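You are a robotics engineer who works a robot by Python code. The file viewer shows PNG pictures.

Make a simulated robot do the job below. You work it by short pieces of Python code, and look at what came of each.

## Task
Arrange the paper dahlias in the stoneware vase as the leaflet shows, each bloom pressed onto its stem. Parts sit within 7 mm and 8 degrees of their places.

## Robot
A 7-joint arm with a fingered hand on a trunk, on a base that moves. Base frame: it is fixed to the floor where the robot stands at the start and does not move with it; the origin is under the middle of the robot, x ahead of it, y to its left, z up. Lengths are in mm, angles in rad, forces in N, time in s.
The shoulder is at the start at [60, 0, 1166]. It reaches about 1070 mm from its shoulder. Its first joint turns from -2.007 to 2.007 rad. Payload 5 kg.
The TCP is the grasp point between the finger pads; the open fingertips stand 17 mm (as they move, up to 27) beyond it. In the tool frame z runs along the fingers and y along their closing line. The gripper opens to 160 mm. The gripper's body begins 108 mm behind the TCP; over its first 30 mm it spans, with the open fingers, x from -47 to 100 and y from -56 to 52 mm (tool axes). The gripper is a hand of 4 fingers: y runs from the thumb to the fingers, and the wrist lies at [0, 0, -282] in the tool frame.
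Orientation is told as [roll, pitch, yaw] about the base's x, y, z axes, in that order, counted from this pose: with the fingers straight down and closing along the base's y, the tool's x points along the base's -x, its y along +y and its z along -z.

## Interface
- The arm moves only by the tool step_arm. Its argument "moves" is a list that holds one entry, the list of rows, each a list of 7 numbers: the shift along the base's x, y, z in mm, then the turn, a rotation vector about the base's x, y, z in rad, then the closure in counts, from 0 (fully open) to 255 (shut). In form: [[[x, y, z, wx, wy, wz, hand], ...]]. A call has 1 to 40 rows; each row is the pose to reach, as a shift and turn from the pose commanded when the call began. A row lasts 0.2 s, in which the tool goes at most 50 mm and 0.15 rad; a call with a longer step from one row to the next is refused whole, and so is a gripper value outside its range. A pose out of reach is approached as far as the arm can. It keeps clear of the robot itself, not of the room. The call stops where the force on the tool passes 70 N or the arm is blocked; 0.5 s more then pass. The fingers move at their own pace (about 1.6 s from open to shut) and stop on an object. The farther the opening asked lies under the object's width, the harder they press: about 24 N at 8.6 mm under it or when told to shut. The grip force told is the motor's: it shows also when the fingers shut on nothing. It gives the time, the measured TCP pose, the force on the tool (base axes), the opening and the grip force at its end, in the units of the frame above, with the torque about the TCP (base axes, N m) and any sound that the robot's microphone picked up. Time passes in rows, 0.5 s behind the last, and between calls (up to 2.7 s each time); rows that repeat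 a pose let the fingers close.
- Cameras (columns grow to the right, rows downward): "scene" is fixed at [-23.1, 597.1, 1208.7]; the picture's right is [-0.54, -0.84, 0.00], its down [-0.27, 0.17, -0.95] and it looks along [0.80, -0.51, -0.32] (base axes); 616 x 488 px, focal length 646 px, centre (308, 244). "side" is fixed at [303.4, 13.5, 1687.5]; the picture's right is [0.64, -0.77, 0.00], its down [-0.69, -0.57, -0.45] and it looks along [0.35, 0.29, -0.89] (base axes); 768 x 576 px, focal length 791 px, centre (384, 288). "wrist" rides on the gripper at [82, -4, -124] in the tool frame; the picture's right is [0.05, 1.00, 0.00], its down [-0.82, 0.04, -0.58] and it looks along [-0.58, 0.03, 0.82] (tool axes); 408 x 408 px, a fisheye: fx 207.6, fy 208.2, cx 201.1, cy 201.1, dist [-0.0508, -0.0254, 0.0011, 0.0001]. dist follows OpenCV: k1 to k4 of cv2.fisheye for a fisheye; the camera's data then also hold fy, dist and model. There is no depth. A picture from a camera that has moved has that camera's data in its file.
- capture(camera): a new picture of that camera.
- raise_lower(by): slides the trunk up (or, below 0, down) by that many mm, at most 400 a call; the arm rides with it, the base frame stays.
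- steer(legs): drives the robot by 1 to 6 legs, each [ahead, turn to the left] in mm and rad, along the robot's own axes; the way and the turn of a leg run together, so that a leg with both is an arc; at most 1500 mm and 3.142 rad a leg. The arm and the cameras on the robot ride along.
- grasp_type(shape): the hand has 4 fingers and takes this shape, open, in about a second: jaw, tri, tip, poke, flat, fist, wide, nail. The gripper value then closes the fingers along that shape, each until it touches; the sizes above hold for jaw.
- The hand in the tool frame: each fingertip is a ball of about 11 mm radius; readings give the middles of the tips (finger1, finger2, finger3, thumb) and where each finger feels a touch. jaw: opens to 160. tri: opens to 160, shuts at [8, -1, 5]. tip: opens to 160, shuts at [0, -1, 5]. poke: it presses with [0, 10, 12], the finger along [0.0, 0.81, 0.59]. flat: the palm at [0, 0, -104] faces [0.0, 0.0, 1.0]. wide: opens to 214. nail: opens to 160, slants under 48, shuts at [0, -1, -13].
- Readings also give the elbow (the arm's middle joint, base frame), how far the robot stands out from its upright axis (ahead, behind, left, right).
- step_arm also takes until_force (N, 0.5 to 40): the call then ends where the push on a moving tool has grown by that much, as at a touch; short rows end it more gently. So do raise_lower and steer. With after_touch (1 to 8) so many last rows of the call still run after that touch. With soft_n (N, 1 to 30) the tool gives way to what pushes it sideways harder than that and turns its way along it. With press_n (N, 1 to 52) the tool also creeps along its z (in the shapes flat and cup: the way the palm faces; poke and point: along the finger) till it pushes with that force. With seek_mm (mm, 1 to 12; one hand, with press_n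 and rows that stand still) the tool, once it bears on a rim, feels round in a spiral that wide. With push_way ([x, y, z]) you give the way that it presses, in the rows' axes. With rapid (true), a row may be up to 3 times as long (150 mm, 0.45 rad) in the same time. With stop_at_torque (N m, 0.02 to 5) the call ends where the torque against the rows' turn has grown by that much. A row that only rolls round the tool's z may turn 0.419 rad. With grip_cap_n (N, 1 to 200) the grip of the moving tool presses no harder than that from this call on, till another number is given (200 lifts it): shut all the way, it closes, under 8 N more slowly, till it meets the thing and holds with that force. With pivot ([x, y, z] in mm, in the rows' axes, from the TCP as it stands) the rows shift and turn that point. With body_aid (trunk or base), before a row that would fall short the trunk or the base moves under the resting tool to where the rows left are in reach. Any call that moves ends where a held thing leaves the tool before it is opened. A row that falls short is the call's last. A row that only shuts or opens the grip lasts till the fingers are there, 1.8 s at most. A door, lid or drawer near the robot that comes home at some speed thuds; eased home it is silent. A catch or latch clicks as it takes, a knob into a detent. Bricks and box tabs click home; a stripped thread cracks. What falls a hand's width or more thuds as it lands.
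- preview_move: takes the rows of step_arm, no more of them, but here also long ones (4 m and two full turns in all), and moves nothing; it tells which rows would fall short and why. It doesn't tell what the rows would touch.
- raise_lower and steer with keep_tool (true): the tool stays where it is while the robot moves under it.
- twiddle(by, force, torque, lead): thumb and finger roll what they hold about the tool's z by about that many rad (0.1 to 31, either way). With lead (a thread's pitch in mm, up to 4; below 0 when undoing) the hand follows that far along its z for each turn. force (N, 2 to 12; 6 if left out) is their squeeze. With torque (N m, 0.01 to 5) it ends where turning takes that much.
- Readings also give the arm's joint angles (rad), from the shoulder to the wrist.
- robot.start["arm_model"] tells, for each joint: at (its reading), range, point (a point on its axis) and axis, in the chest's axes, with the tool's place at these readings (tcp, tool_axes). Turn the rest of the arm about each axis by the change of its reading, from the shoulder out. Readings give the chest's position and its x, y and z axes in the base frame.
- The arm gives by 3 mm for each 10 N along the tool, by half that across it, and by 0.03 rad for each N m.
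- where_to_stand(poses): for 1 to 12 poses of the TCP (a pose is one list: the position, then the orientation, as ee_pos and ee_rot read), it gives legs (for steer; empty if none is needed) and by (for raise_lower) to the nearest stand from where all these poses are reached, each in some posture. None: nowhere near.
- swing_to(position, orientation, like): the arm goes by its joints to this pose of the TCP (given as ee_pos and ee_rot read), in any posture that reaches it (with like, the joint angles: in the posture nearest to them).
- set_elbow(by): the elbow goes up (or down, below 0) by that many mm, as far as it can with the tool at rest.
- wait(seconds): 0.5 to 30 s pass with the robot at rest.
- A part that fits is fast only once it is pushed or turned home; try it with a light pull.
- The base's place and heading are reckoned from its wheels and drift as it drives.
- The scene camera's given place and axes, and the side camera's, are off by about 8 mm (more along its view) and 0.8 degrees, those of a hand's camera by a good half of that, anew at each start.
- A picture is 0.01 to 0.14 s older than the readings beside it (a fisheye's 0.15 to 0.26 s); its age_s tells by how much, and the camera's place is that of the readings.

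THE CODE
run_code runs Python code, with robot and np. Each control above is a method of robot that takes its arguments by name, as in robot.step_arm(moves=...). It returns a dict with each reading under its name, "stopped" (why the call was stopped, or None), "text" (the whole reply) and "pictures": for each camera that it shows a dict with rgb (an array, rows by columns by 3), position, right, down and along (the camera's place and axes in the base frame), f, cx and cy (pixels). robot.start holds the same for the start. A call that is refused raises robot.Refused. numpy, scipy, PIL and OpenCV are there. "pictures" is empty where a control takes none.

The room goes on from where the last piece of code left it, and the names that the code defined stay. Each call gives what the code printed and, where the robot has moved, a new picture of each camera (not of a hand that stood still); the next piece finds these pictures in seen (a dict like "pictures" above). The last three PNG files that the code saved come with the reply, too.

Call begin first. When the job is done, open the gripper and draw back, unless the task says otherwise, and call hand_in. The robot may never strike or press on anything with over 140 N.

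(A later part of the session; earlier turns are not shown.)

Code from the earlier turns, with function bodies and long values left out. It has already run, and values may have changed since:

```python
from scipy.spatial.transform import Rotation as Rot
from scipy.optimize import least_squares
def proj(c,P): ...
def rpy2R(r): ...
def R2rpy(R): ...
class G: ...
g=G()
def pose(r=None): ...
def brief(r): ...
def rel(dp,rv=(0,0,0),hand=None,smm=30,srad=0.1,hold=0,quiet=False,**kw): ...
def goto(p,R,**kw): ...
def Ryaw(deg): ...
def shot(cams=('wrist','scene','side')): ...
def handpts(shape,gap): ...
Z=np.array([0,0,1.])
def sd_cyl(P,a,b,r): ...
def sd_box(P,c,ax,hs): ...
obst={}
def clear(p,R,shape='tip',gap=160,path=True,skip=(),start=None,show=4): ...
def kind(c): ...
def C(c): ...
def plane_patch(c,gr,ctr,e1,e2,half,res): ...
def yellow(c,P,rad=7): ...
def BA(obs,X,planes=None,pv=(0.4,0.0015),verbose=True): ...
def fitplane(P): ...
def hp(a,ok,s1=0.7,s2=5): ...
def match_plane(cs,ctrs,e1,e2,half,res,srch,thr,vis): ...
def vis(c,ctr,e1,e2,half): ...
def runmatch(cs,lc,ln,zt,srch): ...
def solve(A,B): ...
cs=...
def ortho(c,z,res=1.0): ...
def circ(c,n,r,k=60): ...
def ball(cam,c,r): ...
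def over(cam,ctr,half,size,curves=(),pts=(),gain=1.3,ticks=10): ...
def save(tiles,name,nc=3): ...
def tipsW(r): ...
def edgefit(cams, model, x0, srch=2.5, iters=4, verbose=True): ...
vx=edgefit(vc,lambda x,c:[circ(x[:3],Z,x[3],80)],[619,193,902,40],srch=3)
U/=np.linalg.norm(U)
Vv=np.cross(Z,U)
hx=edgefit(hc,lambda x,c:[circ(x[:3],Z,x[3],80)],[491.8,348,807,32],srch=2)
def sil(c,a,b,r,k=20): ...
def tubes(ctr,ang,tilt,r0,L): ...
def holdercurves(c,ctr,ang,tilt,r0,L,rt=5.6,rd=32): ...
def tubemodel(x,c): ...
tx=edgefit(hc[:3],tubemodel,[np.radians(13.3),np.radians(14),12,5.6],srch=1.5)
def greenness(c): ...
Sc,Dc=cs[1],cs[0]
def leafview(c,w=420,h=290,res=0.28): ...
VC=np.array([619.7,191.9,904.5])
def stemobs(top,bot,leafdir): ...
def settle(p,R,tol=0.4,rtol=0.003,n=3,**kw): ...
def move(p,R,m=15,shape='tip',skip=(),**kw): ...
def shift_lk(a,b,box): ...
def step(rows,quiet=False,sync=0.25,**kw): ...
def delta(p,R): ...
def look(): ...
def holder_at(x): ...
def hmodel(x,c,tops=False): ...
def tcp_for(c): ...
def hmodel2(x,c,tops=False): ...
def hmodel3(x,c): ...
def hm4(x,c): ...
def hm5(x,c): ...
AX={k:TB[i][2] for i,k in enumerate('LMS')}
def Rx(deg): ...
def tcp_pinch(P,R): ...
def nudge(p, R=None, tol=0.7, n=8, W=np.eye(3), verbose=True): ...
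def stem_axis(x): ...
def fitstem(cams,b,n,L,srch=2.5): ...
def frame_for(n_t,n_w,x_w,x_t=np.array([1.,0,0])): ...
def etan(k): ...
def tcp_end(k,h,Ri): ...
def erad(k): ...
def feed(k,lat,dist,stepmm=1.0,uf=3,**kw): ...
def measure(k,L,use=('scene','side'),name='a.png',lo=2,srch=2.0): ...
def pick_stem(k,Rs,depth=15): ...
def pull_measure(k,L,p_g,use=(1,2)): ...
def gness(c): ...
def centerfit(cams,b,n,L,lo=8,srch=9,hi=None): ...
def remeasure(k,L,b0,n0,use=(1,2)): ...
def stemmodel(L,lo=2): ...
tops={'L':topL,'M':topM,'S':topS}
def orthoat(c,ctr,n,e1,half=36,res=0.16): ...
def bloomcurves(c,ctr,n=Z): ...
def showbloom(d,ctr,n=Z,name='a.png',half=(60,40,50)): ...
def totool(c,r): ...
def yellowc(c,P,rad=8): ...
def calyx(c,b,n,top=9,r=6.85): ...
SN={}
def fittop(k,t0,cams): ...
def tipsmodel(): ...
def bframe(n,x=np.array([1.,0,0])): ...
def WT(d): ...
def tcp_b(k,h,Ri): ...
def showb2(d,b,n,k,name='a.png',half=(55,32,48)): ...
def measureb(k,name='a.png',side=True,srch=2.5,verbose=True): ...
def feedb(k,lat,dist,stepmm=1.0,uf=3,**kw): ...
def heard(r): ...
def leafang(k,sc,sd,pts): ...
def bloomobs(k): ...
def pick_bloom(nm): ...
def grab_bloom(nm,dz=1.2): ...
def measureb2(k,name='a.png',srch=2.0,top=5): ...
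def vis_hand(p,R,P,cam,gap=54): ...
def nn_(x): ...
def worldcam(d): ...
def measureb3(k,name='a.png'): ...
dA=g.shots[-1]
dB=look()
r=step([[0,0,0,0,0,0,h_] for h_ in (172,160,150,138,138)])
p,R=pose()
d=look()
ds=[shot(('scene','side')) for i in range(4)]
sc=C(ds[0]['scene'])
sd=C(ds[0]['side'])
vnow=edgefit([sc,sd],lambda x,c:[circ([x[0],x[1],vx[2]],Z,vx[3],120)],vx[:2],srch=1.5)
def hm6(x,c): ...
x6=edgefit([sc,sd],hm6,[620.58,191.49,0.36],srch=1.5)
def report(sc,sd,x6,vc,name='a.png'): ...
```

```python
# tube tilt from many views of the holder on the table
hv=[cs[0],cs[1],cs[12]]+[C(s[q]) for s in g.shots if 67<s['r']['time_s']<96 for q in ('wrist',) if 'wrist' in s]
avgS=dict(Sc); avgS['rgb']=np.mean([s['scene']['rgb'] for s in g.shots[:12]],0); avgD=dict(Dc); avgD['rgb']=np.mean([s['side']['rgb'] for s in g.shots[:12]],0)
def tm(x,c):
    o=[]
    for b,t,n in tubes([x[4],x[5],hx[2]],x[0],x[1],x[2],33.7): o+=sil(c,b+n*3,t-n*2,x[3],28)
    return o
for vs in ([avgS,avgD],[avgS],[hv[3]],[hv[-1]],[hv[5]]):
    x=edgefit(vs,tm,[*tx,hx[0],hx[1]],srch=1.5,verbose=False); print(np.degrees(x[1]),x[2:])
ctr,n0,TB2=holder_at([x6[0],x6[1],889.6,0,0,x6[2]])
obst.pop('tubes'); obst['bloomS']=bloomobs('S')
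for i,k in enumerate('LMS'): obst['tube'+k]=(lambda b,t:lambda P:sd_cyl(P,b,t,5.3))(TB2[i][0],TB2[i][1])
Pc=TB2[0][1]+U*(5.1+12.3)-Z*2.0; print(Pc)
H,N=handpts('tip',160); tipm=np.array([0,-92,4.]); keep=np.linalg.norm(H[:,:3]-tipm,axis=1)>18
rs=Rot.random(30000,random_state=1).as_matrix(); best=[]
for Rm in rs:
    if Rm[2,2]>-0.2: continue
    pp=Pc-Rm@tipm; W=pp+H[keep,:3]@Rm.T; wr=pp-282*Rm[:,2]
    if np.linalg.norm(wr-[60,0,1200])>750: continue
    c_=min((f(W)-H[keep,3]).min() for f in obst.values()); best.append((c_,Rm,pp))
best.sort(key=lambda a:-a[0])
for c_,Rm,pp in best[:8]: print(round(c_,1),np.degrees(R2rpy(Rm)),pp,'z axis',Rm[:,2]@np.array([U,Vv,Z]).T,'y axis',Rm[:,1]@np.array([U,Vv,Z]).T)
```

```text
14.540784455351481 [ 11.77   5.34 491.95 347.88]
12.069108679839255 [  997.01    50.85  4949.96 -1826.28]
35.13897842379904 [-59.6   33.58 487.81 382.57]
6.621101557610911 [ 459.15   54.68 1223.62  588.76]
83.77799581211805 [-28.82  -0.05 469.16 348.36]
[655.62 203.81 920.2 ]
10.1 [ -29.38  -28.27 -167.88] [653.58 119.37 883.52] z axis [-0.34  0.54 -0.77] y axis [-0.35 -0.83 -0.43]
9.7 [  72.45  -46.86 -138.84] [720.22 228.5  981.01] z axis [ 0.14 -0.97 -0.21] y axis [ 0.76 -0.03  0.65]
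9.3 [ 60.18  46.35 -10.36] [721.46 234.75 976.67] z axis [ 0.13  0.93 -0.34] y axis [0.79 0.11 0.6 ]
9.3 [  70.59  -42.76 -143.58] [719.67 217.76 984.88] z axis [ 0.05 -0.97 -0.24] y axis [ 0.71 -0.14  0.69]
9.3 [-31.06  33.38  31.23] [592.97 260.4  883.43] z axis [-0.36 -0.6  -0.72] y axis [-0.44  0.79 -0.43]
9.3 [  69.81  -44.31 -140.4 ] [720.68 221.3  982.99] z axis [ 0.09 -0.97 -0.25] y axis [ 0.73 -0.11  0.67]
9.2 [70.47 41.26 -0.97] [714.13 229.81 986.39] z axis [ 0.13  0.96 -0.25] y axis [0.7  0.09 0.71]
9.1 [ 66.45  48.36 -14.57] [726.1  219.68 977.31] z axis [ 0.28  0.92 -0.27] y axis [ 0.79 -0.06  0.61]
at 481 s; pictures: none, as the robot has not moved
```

```python
obst['board']=lambda P:sd_box(P,(644.5,50.9,811),[U,Vv,Z],[106,26,11])
rs=Rot.random(9000,random_state=2).as_matrix(); res_=[]
def score(Rm,shape,gap,which):
    H,N=handpts(shape,gap); tipm,rad=(np.array([0,-12-gap/2,4.]),12.3) if which=='thumb' else (np.array([30.,10+gap/2,6]),10.3) if which=='f1' else (np.array([-30.,10+gap/2,6]),10.3)
    Pc=TB2[0][1]+U*(5.1+rad)-Z*1.5; pp=Pc-Rm@tipm; wr=pp-282*Rm[:,2]
    if np.linalg.norm(wr-[60,0,1200])>760: return None
    dist=np.linalg.norm(H[:,:3]-tipm,axis=1); W=pp+H[:,:3]@Rm.T; dd=np.min([f(W) for f in obst.values()],0)-H[:,3]
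    if dd[(dist>18)&(dist<42)].min()<5: return None
    return dd[dist>=42].min(),dd[(dist>18)&(dist<42)].min(),pp
for shape,gap,which in (('tip',160,'thumb'),('tip',100,'thumb'),('jaw',160,'thumb'),('jaw',100,'thumb')):
    out=[]
    for Rm in rs:
        if Rm[2,2]>-0.1: continue
        s=score(Rm,shape,gap,which)
        if s: out.append((*s,Rm))
    out.sort(key=lambda a:-a[0]); res_.append(out)
    for c_,c2,pp,Rm in out[:4]: print(shape,gap,which,round(c_,1),round(c2,1),np.degrees(R2rpy(Rm)),pp,'z',Rm[:,2]@np.array([U,Vv,Z]).T,'y',Rm[:,1]@np.array([U,Vv,Z]).T)
```

```text
tip 160 thumb 28.4 9.3 [  80.05  -46.97 -137.85] [713.13 239.73 983.01] z [ 0.25 -0.96 -0.12] y [0.73 0.11 0.67]
tip 160 thumb 27.3 8.9 [78.18 38.62 -0.1 ] [712.37 218.63 991.7 ] z [ 0.22  0.96 -0.16] y [ 0.64 -0.02  0.76]
tip 160 thumb 26.1 8.4 [-16.28 -39.09 175.94] [635.49 115.58 903.67] z [-0.44  0.5  -0.75] y [-0.55 -0.8  -0.22]
tip 160 thumb 25.3 6.3 [23.99 57.47 99.33] [568.67 224.6  942.78] z [-0.54 -0.68 -0.49] y [-0.83  0.51  0.22]
tip 100 thumb 23.9 8.9 [ 17.15  67.45 101.01] [594.73 212.76 929.18] z [-0.43 -0.82 -0.37] y [-0.9   0.42  0.11]
tip 100 thumb 23.2 6.7 [-22.86 -56.11 152.67] [613.63 159.45 909.33] z [-0.23  0.83 -0.51] y [-0.9  -0.39 -0.22]
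tip 100 thumb 21.9 6.5 [51.85 43.84 -9.05] [696.19 232.95 957.66] z [ 0.01  0.9  -0.45] y [0.78 0.27 0.57]
tip 100 thumb 21.8 7.7 [  66.51  -45.49 -143.96] [701.71 211.32 961.69] z [-0.02 -0.96 -0.28] y [ 0.74 -0.2   0.64]
jaw 160 thumb 28.7 10.6 [68.09 45.95  1.4 ] [717.27 235.95 981.09] z [ 0.04  0.96 -0.26] y [0.75 0.14 0.65]
jaw 160 thumb 28.4 9.3 [  80.05  -46.97 -137.85] [713.13 239.73 983.01] z [ 0.25 -0.96 -0.12] y [0.73 0.11 0.67]
jaw 160 thumb 26.7 7.7 [  69.49  -49.95 -121.85] [715.19 245.72 977.05] z [ 0.37 -0.9  -0.23] y [0.78 0.17 0.6 ]
jaw 160 thumb 26.1 8.4 [-16.28 -39.09 175.94] [635.49 115.58 903.67] z [-0.44  0.5  -0.75] y [-0.55 -0.8  -0.22]
jaw 100 thumb 24.0 7.9 [ 47.54  56.6  -18.88] [706.48 227.53 947.37] z [ 0.03  0.93 -0.37] y [0.9  0.14 0.41]
jaw 100 thumb 23.9 8.9 [ 17.15  67.45 101.01] [594.73 212.76 929.18] z [-0.43 -0.82 -0.37] y [-0.9   0.42  0.11]
jaw 100 thumb 23.4 9.0 [-34.34 -58.49 170.24] [619.95 155.71 904.15] z [-0.33  0.84 -0.43] y [-0.83 -0.48 -0.29]
jaw 100 thumb 23.2 6.7 [-22.86 -56.11 152.67] [613.63 159.45 909.33] z [-0.23  0.83 -0.51] y [-0.9  -0.39 -0.22]
at 481 s; pictures: none, as the robot has not moved
```

```python
from scipy.optimize import minimize
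R1=rpy2R(np.radians([-16.28,-39.09,175.94]))
def obj(v):
    s=score(Rot.from_rotvec(v).as_matrix()@R1,'tip',160,'thumb'); return 100 if s is None else -(s[0]+min(s[1],9))
o=minimize(obj,np.zeros(3),method='Nelder-Mead',options={'initial_simplex':np.vstack([np.zeros(3),np.eye(3)*0.12]),'maxfev':200})
Rn=Rot.from_rotvec(o.x).as_matrix()@R1; s=score(Rn,'tip',160,'thumb'); print(s,np.degrees(R2rpy(Rn)),Rn.T@np.array([U,Vv,Z]).T)
pn=s[2]
w3=pn+U*10+Z*3; w2=pn+U*25-Vv*40+Z*15; w1=pn+U*10-Vv*120+Z*60; w0=np.array([640,-60,1080.])
clear(w0,Ryaw(-150))
clear(w1,Rn,start=(w0,Ryaw(-150)))
clear(w2,Rn,start=(w1,Rn)); clear(w3,Rn,start=(w2,Rn))
p,R=pose(); rows=[]
for pp,RR in ((w0,Ryaw(-150)),(w1,Rn),(w2,Rn),(w3,Rn),(pn-U*3,Rn)):
    rows.append([*(pp-p),*Rot.from_matrix(RR@R.T).as_rotvec(),0])
print(robot.preview_move(moves=[[list(map(float,x)) for x in rows]])['text'])
```

```text
(np.float64(28.375689561770933), np.float64(9.297543146447534), array([633.8 , 115.9 , 904.11])) [-16.85 -43.39 176.03] [[ 0.66 -0.3  -0.69]
 [-0.57 -0.79 -0.21]
 [-0.48  0.53 -0.7 ]]
clear [('bloomS', (110.6, 'thumb', 1.0)), ('stemS', (139.3, 'thumb', 1.0)), ('bloomM', (171.4, 'thumb', 1.0)), ('bloomL', (175.0, 'thumb', 1.0))]
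clear [('bloomS', (49.6, 'thumb', 0.67)), ('stemS', (73.5, 'thumb', 0.88)), ('stemL', (99.2, 'thumb', 0.83)), ('vase', (105.4, 'thumb', 1.0))]
clear [('vase', (34.2, 'thumb', 1.0)), ('stemL', (39.6, 'thumb', 1.0)), ('tubeL', (43.0, 'thumb', 1.0)), ('leaflet', (46.2, 'cam', 1.0))]
clear [('vase', (8.4, 'thumb', 1.0)), ('stemL', (10.5, 'thumb', 1.0)), ('tubeL', (10.5, 'thumb', 1.0)), ('board', (31.4, 'idle30', 1.0))]
would fall short: row 2, 3 (row 2: joint 6 at its end (1 is at the shoulder); short by 24.0 mm and 0.192 rad; another posture of the arm reaches the last pose; with body_aid the robot looks for a place from which the rows are in reach)
fingertips at the last pose, as now bent (base frame): [[629.0, -9.0, 866.0], [603.0, 31.0, 880.0], [584.0, -3.0, 906.0], [652.0, 203.0, 920.0]]
at 481 s; pictures: scene, wrist, side
```

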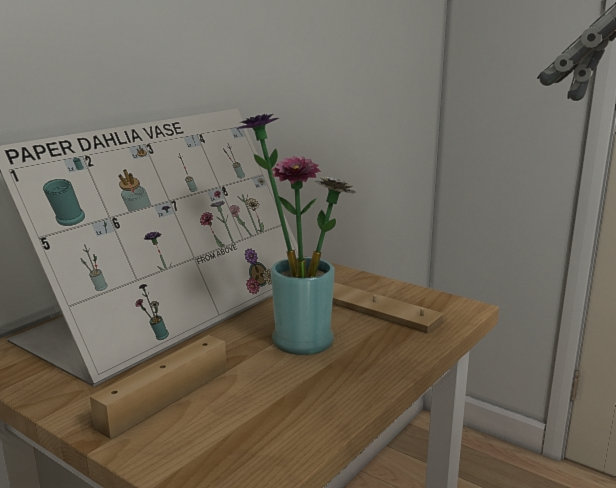

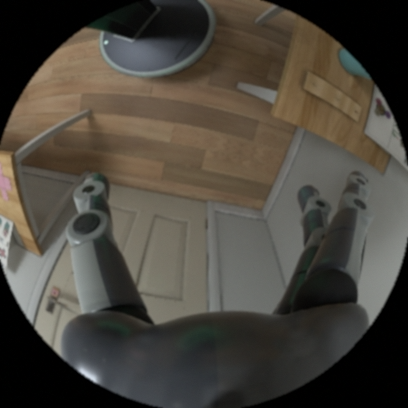

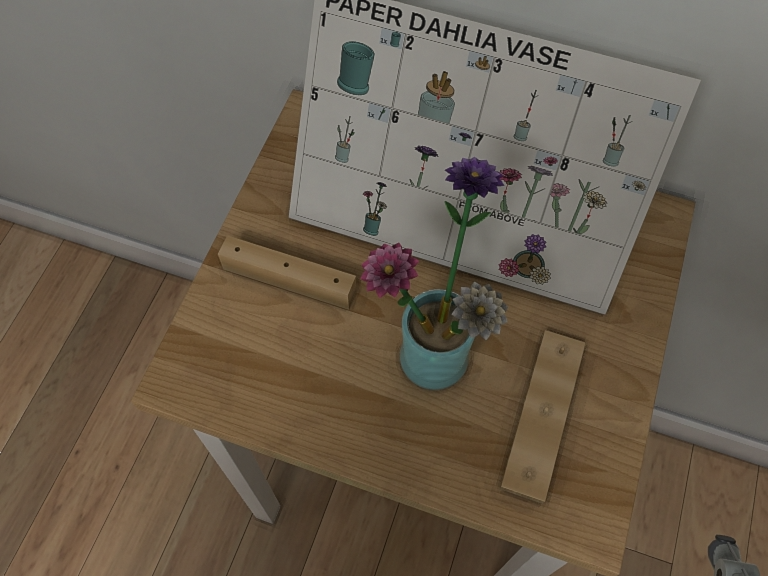

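```python
def obj(v):
    Rm=Rot.from_rotvec(v).as_matrix()@R1; s=score(Rm,'tip',160,'thumb'); return 100 if s is None else -(s[0]+min(s[1],8))+300*max(0,-0.22-Rm[:,2]@U)
v0=Rot.from_rotvec(-Vv*np.radians(14)).as_rotvec()
o=min((minimize(obj,v,method='Nelder-Mead',options={'initial_simplex':v+np.vstack([np.zeros(3),np.eye(3)*0.12]),'maxfev':250}) for v in (v0,-v0,np.zeros(3))),key=lambda o:o.fun)
Rn=Rot.from_rotvec(o.x).as_matrix()@R1; s=score(Rn,'tip',160,'thumb'); print(s,np.degrees(R2rpy(Rn)),Rn.T@np.array([U,Vv,Z]).T)
pn=s[2]
w3=pn+U*10+Z*3; w2=pn+U*22-Vv*40+Z*15; w1=pn+U*5-Vv*120+Z*60; w0=np.array([620,-60,1080.])
clear(w0,Ryaw(-150))
clear(w1,Rn,start=(w0,Ryaw(-150)))
clear(w2,Rn,start=(w1,Rn)); clear(w3,Rn,start=(w2,Rn)); clear(pn,Rn,start=(w3,Rn),show=8)
p,R=pose(); rows=[]
for pp,RR in ((w0,Ryaw(-150)),(w1,Rn),(w2,Rn),(w3,Rn),(pn-U*3,Rn)):
    rows.append([*(pp-p),*Rot.from_matrix(RR@R.T).as_rotvec(),0])
print(robot.preview_move(moves=[[list(map(float,x)) for x in rows]])['text'])
```

```text
(np.float64(23.680747182345414), np.float64(7.29949316589245), array([670.46, 117.22, 893.09])) [ -20.64  -15.74 -165.19] [[ 0.96 -0.09 -0.27]
 [-0.18 -0.92 -0.34]
 [-0.22  0.37 -0.9 ]]
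clear [('bloomS', (114.2, 'thumb', 1.0)), ('stemS', (143.2, 'thumb', 1.0)), ('bloomM', (170.9, 'thumb', 1.0)), ('stemM', (181.5, 'thumb', 1.0))]
clear [('bloomS', (47.6, 'thumb', 0.67)), ('stemS', (71.2, 'thumb', 0.88)), ('table', (98.1, 'idle30', 1.0)), ('stemL', (102.6, 'thumb', 0.92))]
clear [('vase', (32.4, 'thumb', 1.0)), ('stemL', (37.7, 'thumb', 1.0)), ('tubeL', (40.9, 'thumb', 1.0)), ('stemS', (44.0, 'thumb', 0.71))]
clear [('vase', (8.4, 'thumb', 1.0)), ('stemL', (10.5, 'thumb', 1.0)), ('tubeL', (10.5, 'thumb', 1.0)), ('board', (26.7, 'f0', 1.0))]
clear [('tubeL', (0.3, 'thumb', 1.0)), ('stemL', (1.8, 'thumb', 1.0)), ('vase', (4.2, 'thumb', 1.0)), ('board', (23.7, 'f0', 1.0)), ('stemS', (23.9, 'thumb', 1.0)), ('tubeS', (31.5, 'thumb', 1.0)), ('bloomS', (32.1, 'body', 1.0)), ('tubeM', (32.3, 'thumb', 1.0))]
every row is in reach
fingertips at the last pose, as now bent (base frame): [[718.0, 4.0, 855.0], [679.0, 33.0, 856.0], [662.0, -9.0, 870.0], [652.0, 203.0, 920.0]]
at 481 s; pictures: scene, wrist, side
```

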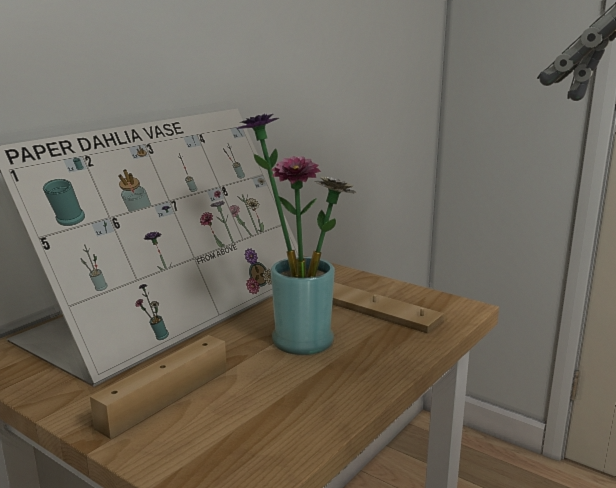

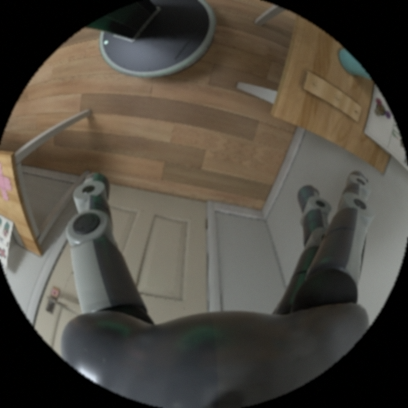

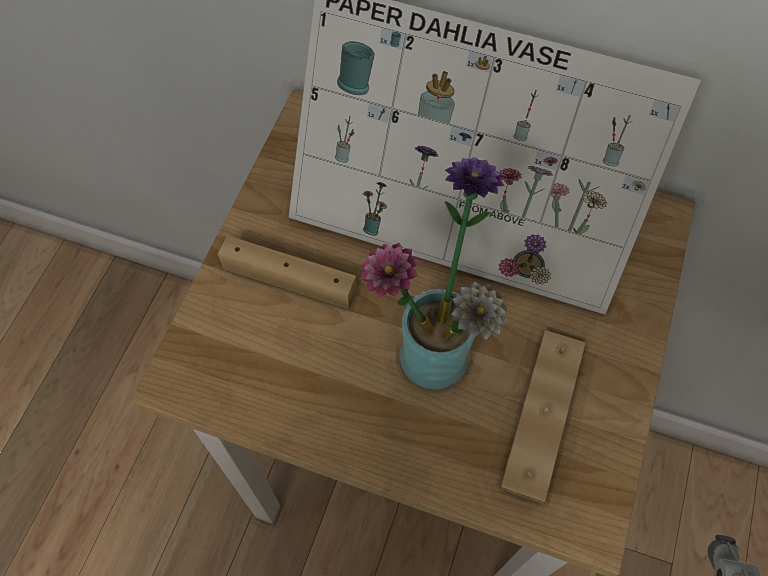

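```python
move(w0,Ryaw(-150),smm=25)
move(w1,Rn,smm=15,srad=0.06)
print(g.last['elbow'],g.last['joint angles'])
move(w2,Rn,smm=8,hold=1,until_force=4)
d=look(); print(g.last['elbow'],g.last['fingertips'])
def showthumb(d,name='a.png'):
    tw=tipsW(g.last)[3]
    save([over(C(d[q]),TB2[0][1]+U*10,hf,480,[ball(C(d[q]),tw,12.3)]+hm6(x6,C(d[q])),gain=1.5) for q,hf in (('wrist',50),('scene',36),('side',45))],name)
    print('thumb rel tube top (U,V,Z)',(tw-TB2[0][1])@np.array([U,Vv,Z]).T)
showthumb(d)
```

```text
clear [('bloomS', (114.2, 'thumb', 1.0)), ('stemS', (143.2, 'thumb', 1.0)), ('bloomM', (170.9, 'thumb', 1.0))]
t 484.9 pos [621.5, -60.5, 1080.1] rot [-0.002, -0.006, -2.617] F [-0.4, 0.0, 0.2] T [0.01, -0.02, 0.0] gap 159.4 gf 0.1 stop None
clear [('bloomS', (48.0, 'thumb', 0.67)), ('stemS', (71.4, 'thumb', 0.88)), ('table', (98.1, 'idle30', 1.0))]
t 487.8 pos [715.9, 5.4, 953.3] rot [-0.361, -0.282, -2.879] F [-0.1, 0.0, 0.0] T [0.01, 0.04, -0.01] gap 159.4 gf 0.0 stop None
[442.9, 22.8, 1317.2] [-0.112, 1.318, -0.593, 0.74, 0.117, 1.997, 0.372]
clear [('vase', (32.4, 'thumb', 1.0)), ('stemL', (37.7, 'thumb', 1.0)), ('tubeL', (40.9, 'thumb', 1.0))]
t 492.0 pos [707.7, 88.1, 906.3] rot [-0.359, -0.276, -2.879] F [-0.2, -0.2, 1.2] T [0.02, 0.01, 0.02] gap 159.4 gf 0.1 stop None
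[439.5, 69.2, 1309.4] [[29.2, 124.7, -14.0], [-0.2, 90.1, 5.6], [-30.1, 122.5, -12.2], [-0.1, -93.5, 3.5]]
thumb rel tube top (U,V,Z) [ 42.33 -38.96  12.88]
at 493 s; pictures: scene, wrist, side, a.png
```

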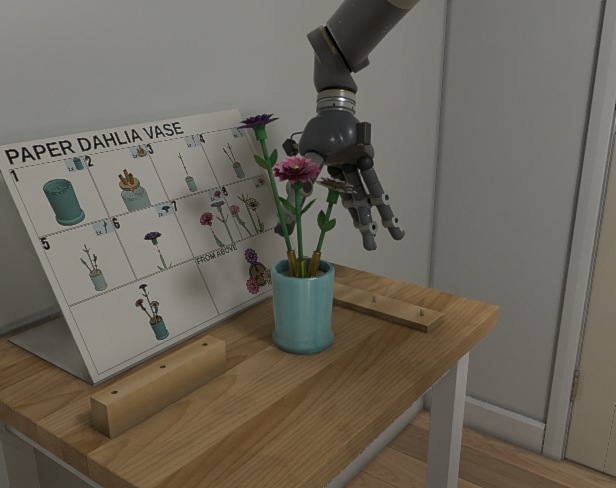

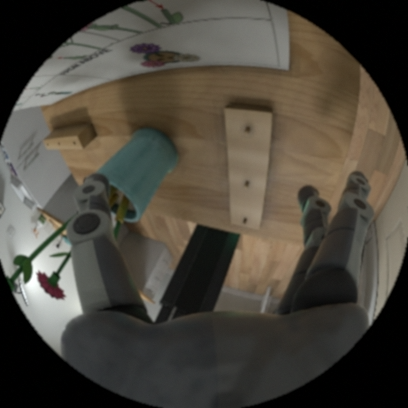

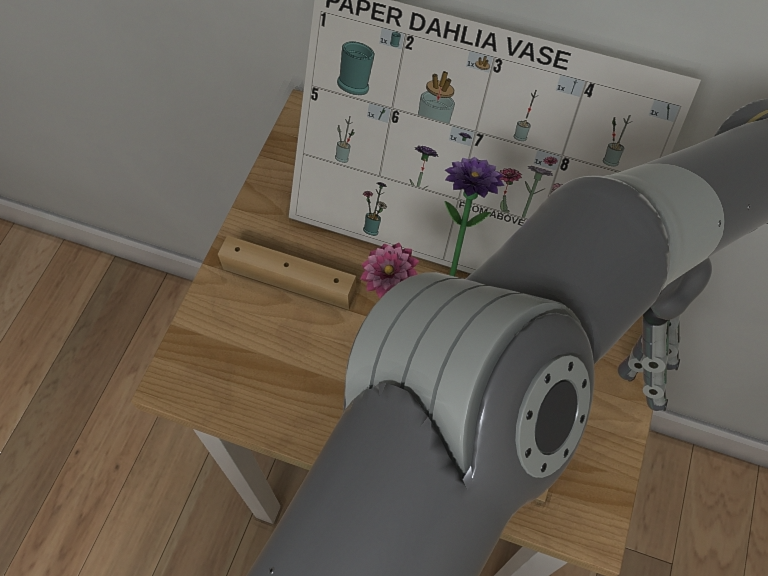

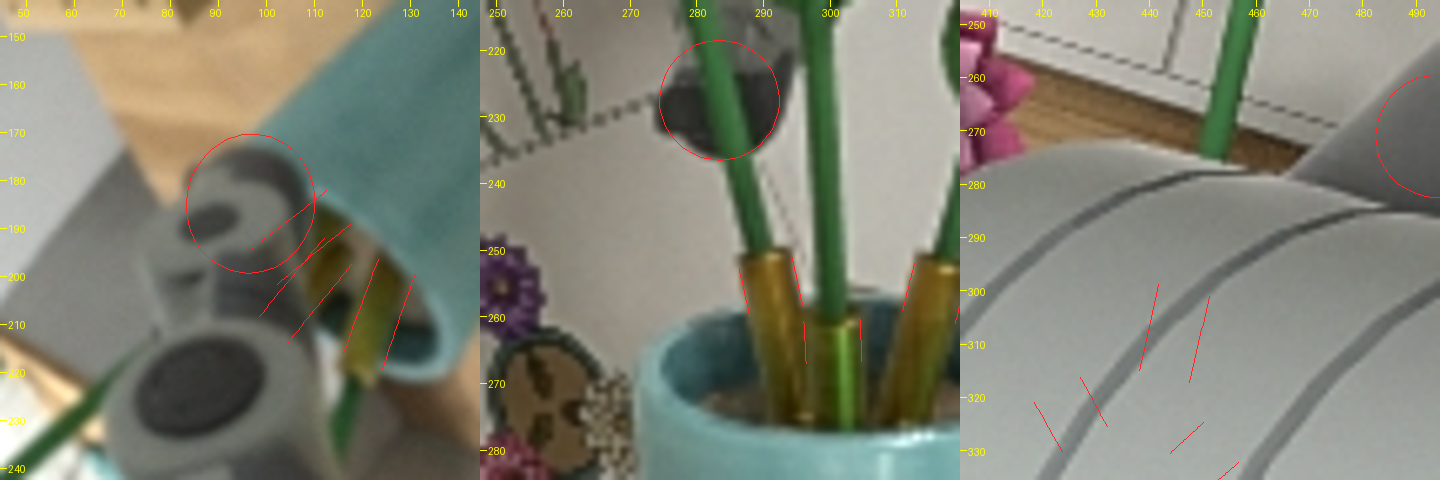

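```python
tipm=np.array([0,-93.2,3.8])
def thumb_tcp(u,v,z): return TB2[0][1]+U*u+Vv*v+Z*z-Rn@tipm
goto(thumb_tcp(28,-2,3),Rn,smm=5,hold=1,until_force=3)
goto(thumb_tcp(21.5,-1.5,0),Rn,smm=2,hold=1,until_force=3)
d=look(); dref=d; showthumb(d)
```

```text
t 495.0 pos [681.5, 117.3, 896.1] rot [-0.359, -0.276, -2.879] F [-0.3, -0.3, -0.9] T [0.03, -0.02, 0.03] gap 159.4 gf 0.0 stop None
t 496.1 pos [674.1, 115.9, 894.6] rot [-0.362, -0.273, -2.884] F [0.3, -0.3, 0.8] T [0.03, -0.01, -0.01] gap 159.4 gf 0.0 stop None
thumb rel tube top (U,V,Z) [20.66 -1.61  1.31]
at 497 s; pictures: scene, wrist, side, a.png
```

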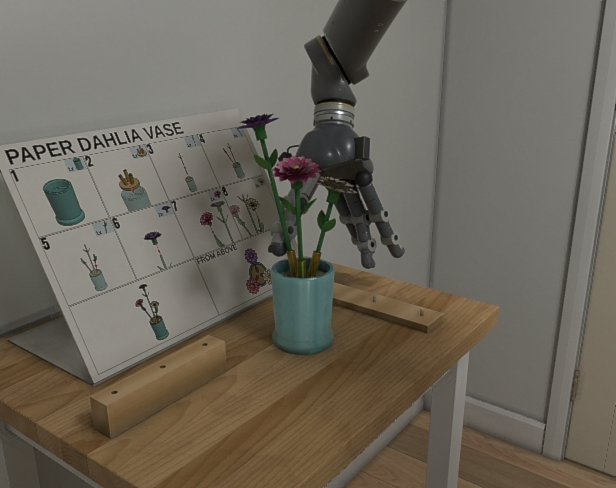

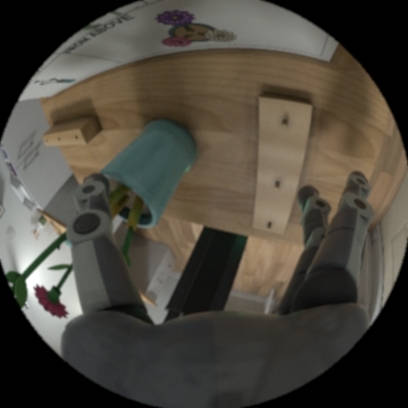

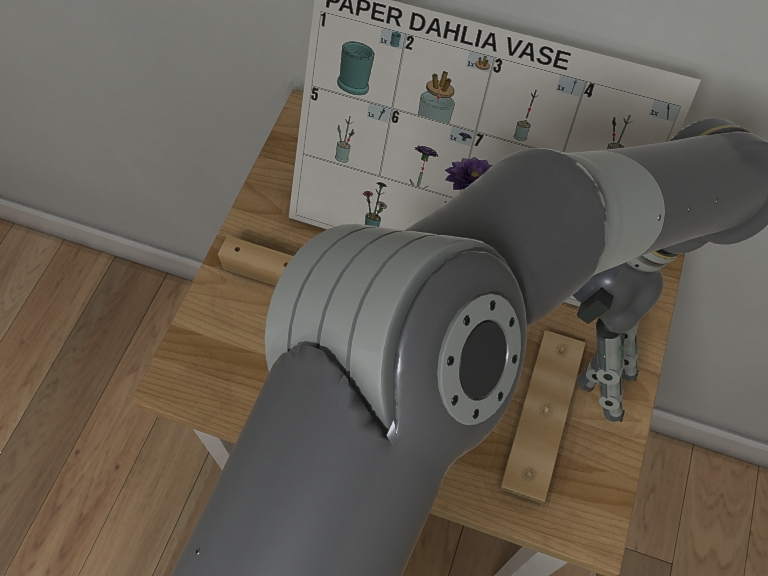

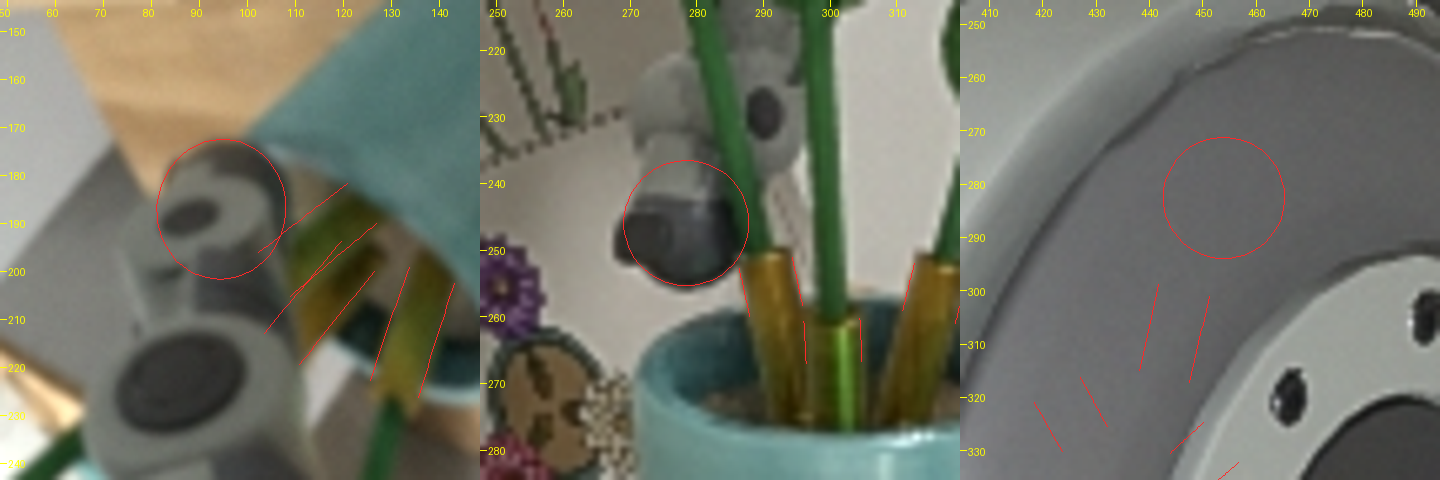

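```python
def watch(d):
    a,b=dref['scene']['rgb'],d['scene']['rgb']
    o=[shift_lk(a,b,bx) for bx in ((298,254,321,274),(262,318,345,358),(238,112,280,142),(274,156,318,188))]
    print('thumb',(tipsW(g.last)[3]-TB2[0][1])@np.array([U,Vv,Z]).T,'tubes',o[0],'vase',o[1],'purple',o[2],'pink',o[3],'F',g.last['force'],g.last.get('touch')); return o
for u in (19,17.8,16.8,15.9,15.0):
    r=goto(thumb_tcp(u,-1.2,-0.8),Rn,smm=0.6,hold=1,until_force=2.5,quiet=True)
    d=look(); o=watch(d)
    if r['stopped'] or o[0][0]>0.7 or abs(o[2][0])>2.5: print(r['stopped']); break
showthumb(d)
```

```text
thumb [18.84 -1.05  0.51] tubes [-0.01  0.01] vase [0.01 0.  ] purple [ 0.01 -0.  ] pink [0.02 0.02] F [-0.5, 0.9, -1.2] None
thumb [18.67 -1.52 -0.39] tubes [-0.01 -0.01] vase [0.01 0.01] purple [ 0.01 -0.01] pink [0.02 0.02] F [-0.7, 0.4, -0.5] None
thumb [17.84 -1.19  0.43] tubes [0.19 0.07] vase [ 0.01 -0.  ] purple [0.02 0.07] pink [0.41 0.06] F [0.1, 0.0, -0.5] None
thumb [18.15 -2.6  -0.88] tubes [0.2  0.07] vase [ 0.02 -0.  ] purple [0.01 0.1 ] pink [0.53 0.06] F [0.8, 0.6, -0.5] [None, None, None, [-10.7, -93.3, 6.4]]
thumb [13.8  -2.96 -1.25] tubes [ 1.11 -0.12] vase [ 0.04 -0.  ] purple [ 4.53 -2.32] pink [4.86 1.57] F [1.3, 0.7, 0.0] [None, None, None, [-11.6, -95.1, 5.9]]
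None
thumb rel tube top (U,V,Z) [13.8  -2.96 -1.25]
at 506 s; pictures: scene, wrist, side, a.png
```

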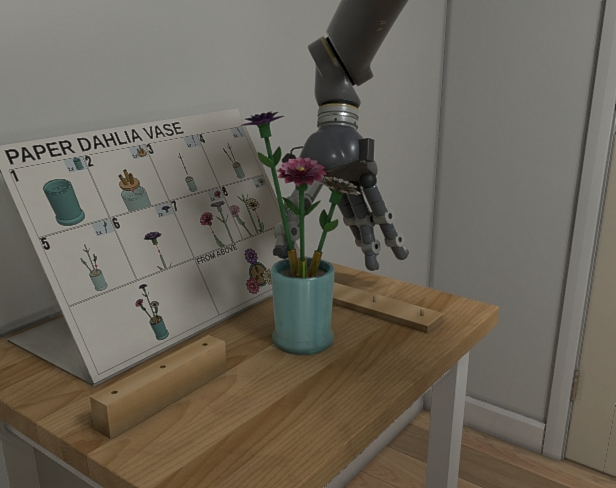

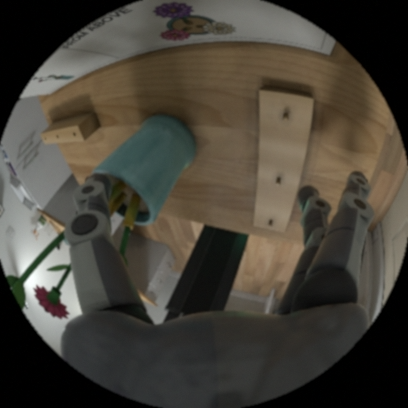

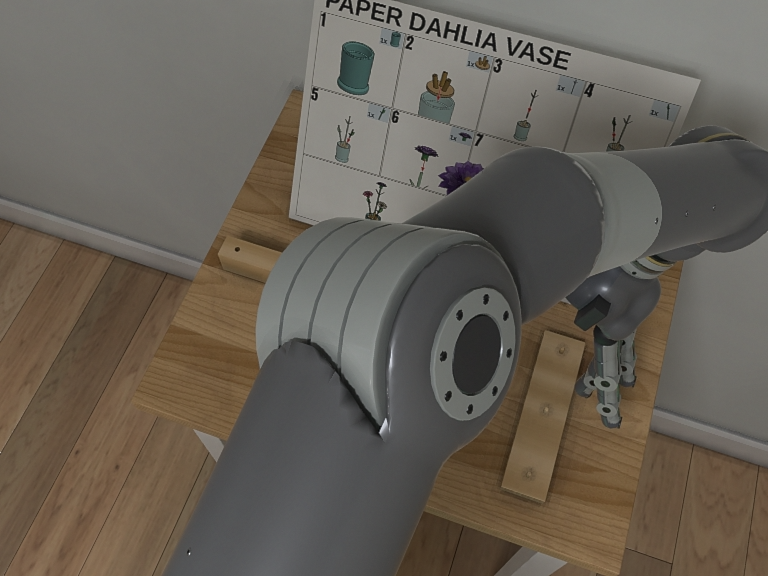

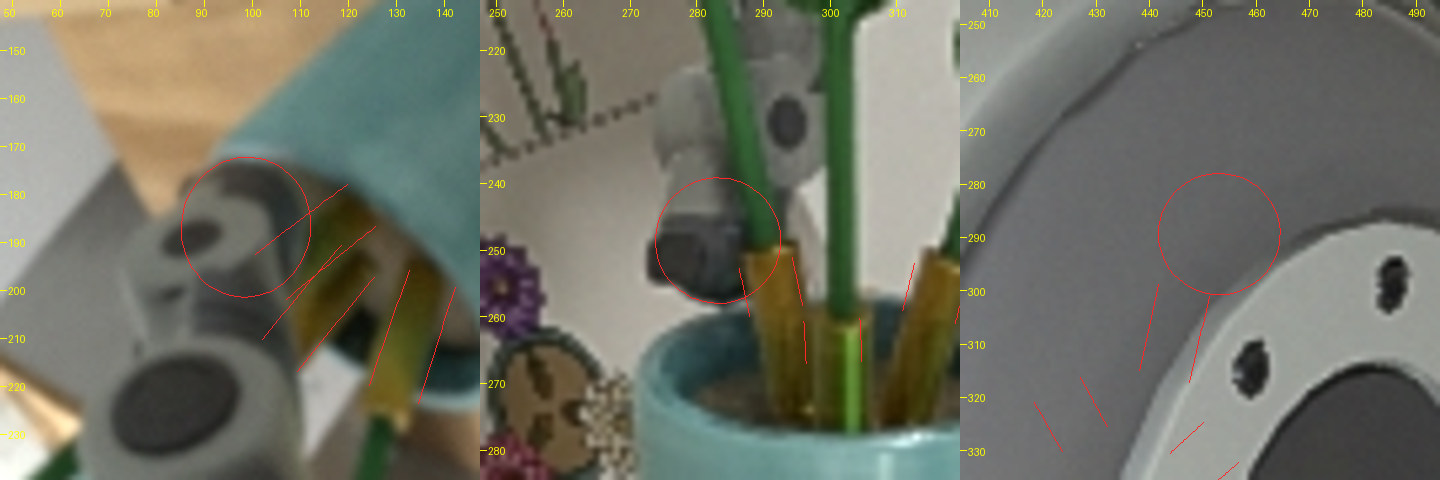

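```python
r=goto(thumb_tcp(22,-1.5,0),Rn,smm=0.6,hold=1)
d=look()
watch(d)
```

```text
t 508.7 pos [672.5, 115.6, 895.2] rot [-0.364, -0.276, -2.884] F [-0.4, -0.3, -0.3] T [-0.03, 0.01, -0.02] gap 158.8 gf 0.0 stop None
thumb [19.57 -0.92  0.91] tubes [-0.02 -0.02] vase [ 0.03 -0.01] purple [-1.24  0.31] pink [0.88 0.12] F [0.4, -0.6, -0.3] None
at 509 s; pictures: scene, wrist, side
```

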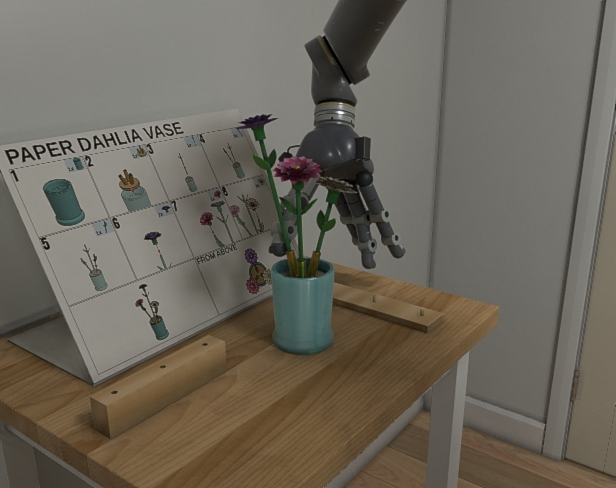

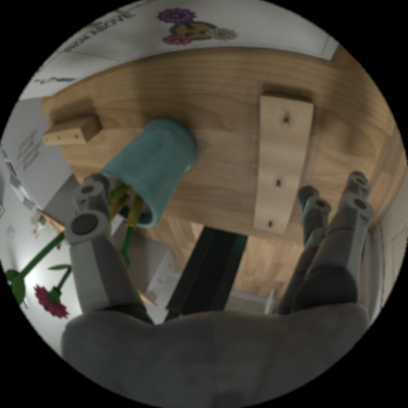

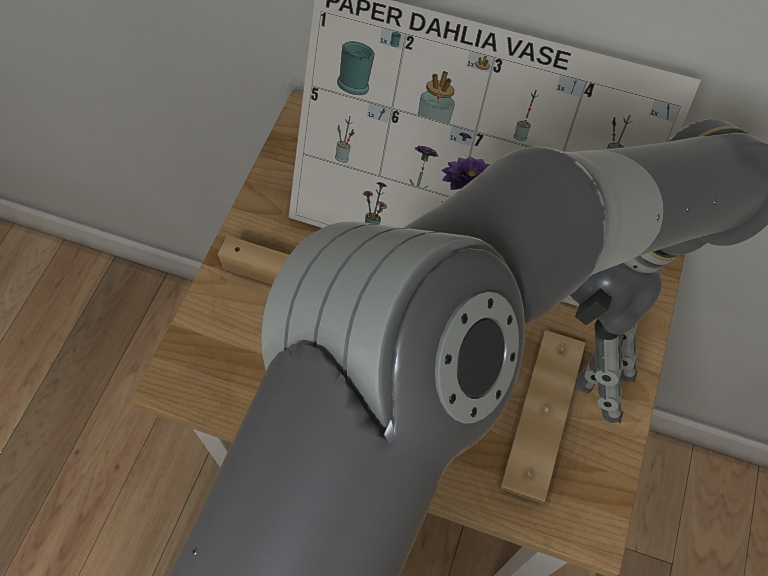

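```python
r=goto(thumb_tcp(28,-2,3),Rn,smm=5)
r=move(w2,Rn,m=5,smm=8)
r=move(w1,Rn,smm=15)
r=move(w0,Ryaw(-150),smm=15,srad=0.06)
d=look(); watch(d)
```

```text
t 510.2 pos [680.2, 116.5, 898.4] rot [-0.354, -0.272, -2.884] F [0.3, 0.1, -0.3] T [0.0, 0.04, 0.03] gap 158.8 gf 0.1 stop None
clear [('stemL', (9.2, 'thumb', 0.0)), ('vase', (9.8, 'thumb', 0.0)), ('tubeL', (9.8, 'thumb', 0.0))]
t 511.8 pos [704.8, 86.9, 905.8] rot [-0.354, -0.275, -2.888] F [0.5, 0.5, 0.3] T [-0.02, 0.0, 0.02] gap 158.8 gf 0.0 stop None
clear [('vase', (30.6, 'thumb', 0.0)), ('stemL', (38.4, 'thumb', 0.0)), ('tubeL', (40.4, 'thumb', 0.0))]
t 513.6 pos [714.7, 7.4, 954.8] rot [-0.354, -0.275, -2.888] F [-0.3, -0.3, 0.6] T [0.01, 0.01, -0.02] gap 158.8 gf 0.1 stop None
clear [('bloomS', (46.3, 'thumb', 0.29)), ('stemS', (69.8, 'thumb', 0.08)), ('table', (100.4, 'idle30', 0.0))]
t 516.6 pos [619.1, -60.5, 1080.5] rot [0.002, -0.005, -2.614] F [0.1, -0.1, 0.0] T [-0.05, 0.0, 0.0] gap 158.8 gf 0.1 stop None
thumb [-124.2  -143.62  153.81] tubes [0.01 0.18] vase [0.32 0.09] purple [-1.14  0.19] pink [-0.01 -0.08] F [0.4, 0.3, 1.1] None
at 517 s; pictures: scene, wrist, side
```

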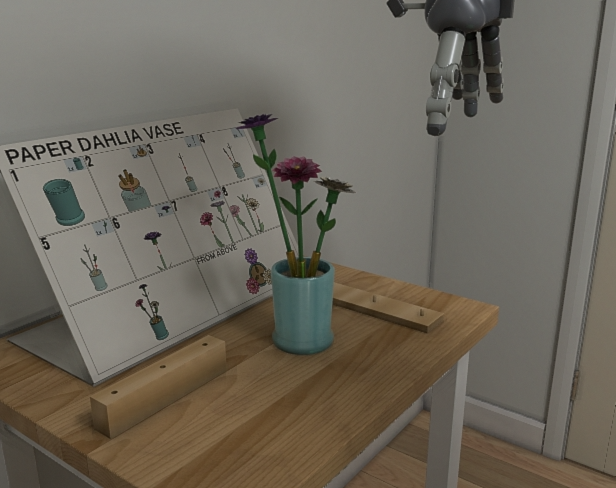

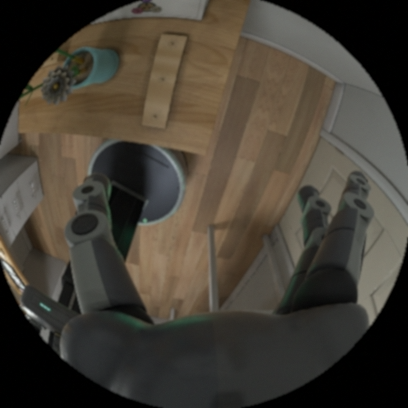

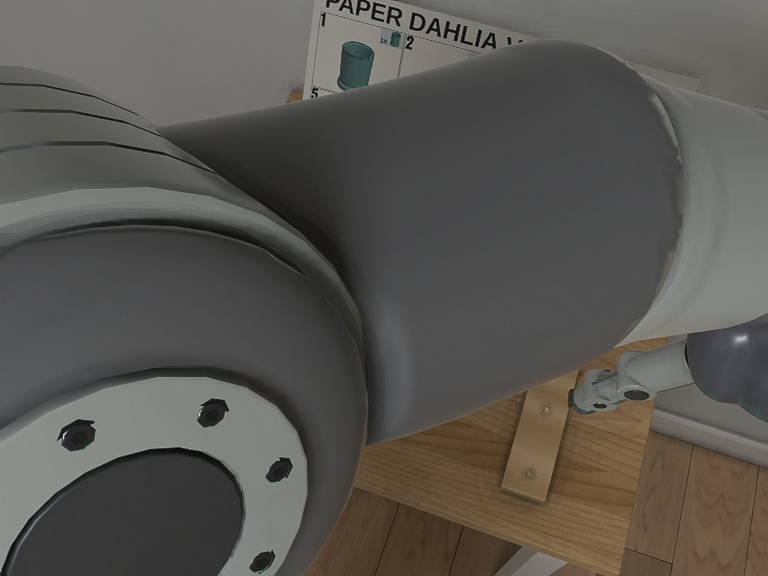

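```python
r=move((420,-200,1120),Ryaw(-60),hand=0,hold=2)
d=look()
sc=C(d['scene']); sd=C(d['side'])
vnow=edgefit([sc,sd],lambda x,c:[circ([x[0],x[1],vx[2]],Z,vx[3],120)],vx[:2],srch=1.5)
x6=edgefit([sc,sd],hm6,[620.3,191,0.35],srch=1.5)
print(vnow,x6)
report(sc,sd,x6,vnow)
```

```text
clear [('bloomS', (115.5, 'thumb', 0.0)), ('stemS', (144.6, 'thumb', 0.0)), ('bloomM', (171.9, 'thumb', 0.0))]
t 520.9 pos [420.6, -202.8, 1119.0] rot [0.003, -0.001, -1.048] F [0.0, 0.8, -0.4] T [-0.02, 0.0, 0.02] gap 158.8 gf 0.1 stop None
fit [619.64 191.65] mad 0.37 140
fit [619.59 191.74   0.37] mad 0.13 207
[619.64 191.65] [619.59 191.74   0.37]
L calyx [ 677.41  216.16 1062.43] off tube axis (tan,rad,axial) [1.67 5.67 0.32] dev (foot,head) for tilt 14/14.65/15 [(7.6, 8.5), (5.9, 6.6), (4.9, 5.4)]
M calyx [ 579.07  222.94 1023.4 ] off tube axis (tan,rad,axial) [ 0.91  4.31 -0.27] dev (foot,head) for tilt 14/14.65/15 [(5.8, 6.7), (4.5, 5.2), (3.7, 4.2)]
S calyx [614.28 152.46 985.89] off tube axis (tan,rad,axial) [0.64 2.67 0.42] dev (foot,head) for tilt 14/14.65/15 [(3.5, 4.5), (2.7, 3.4), (2.1, 2.7)]
at 522 s; pictures: scene, wrist, side, a.png
```

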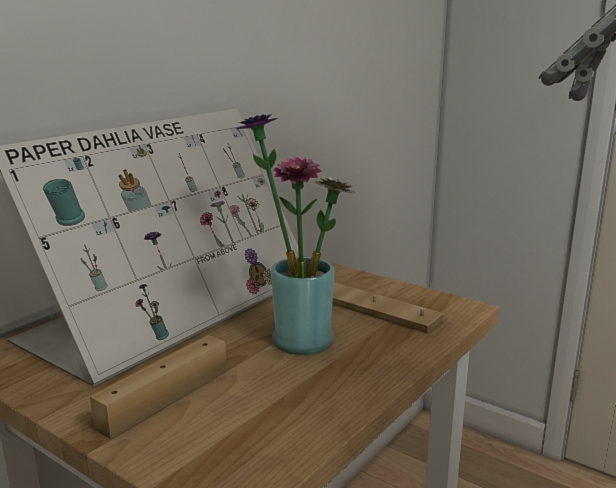

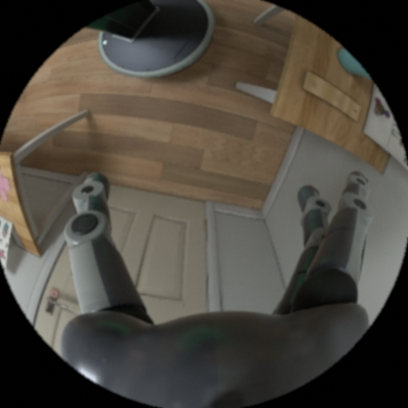

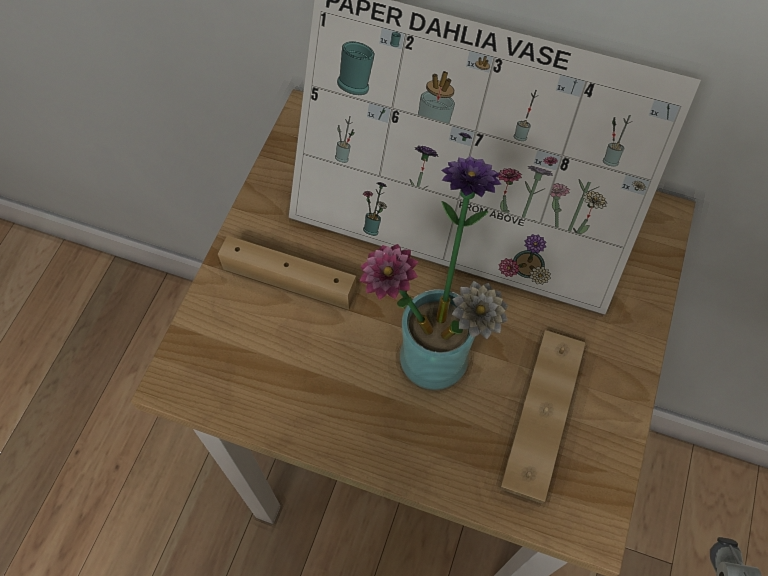

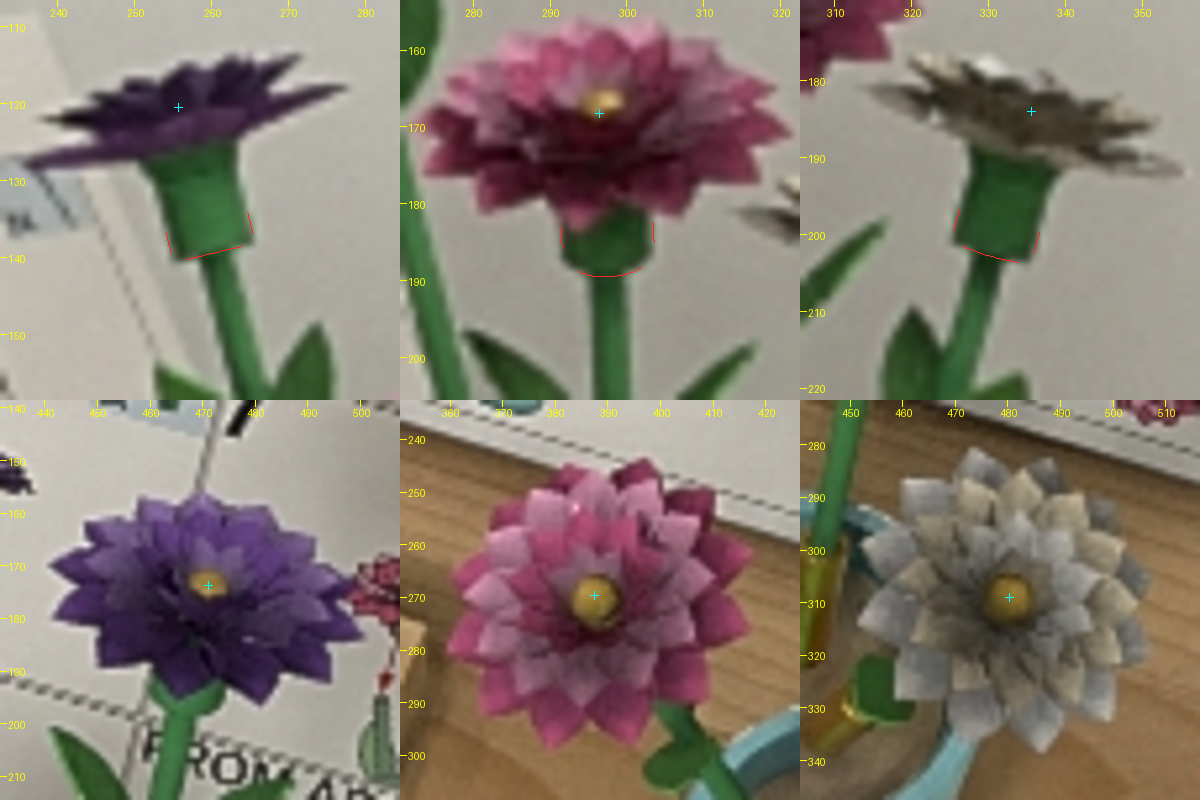

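```python
print(np.degrees(x6[2]))
T=[over(sc,tops['L']-45*SN['L'],26,500,[],[],gain=1.5),over(sd,tops['L']-45*SN['L'],40,500,[],[],gain=1.5),
   over(sc,np.array([619.6,191.7,900]),40,500,hm6(x6,sc),[],gain=1.5),over(sd,np.array([619.6,191.7,900]),45,500,hm6(x6,sd),[],gain=1.5)]
save(T,'a.png')
```

```text
21.443816068925216
at 522 s; pictures: a.png
```

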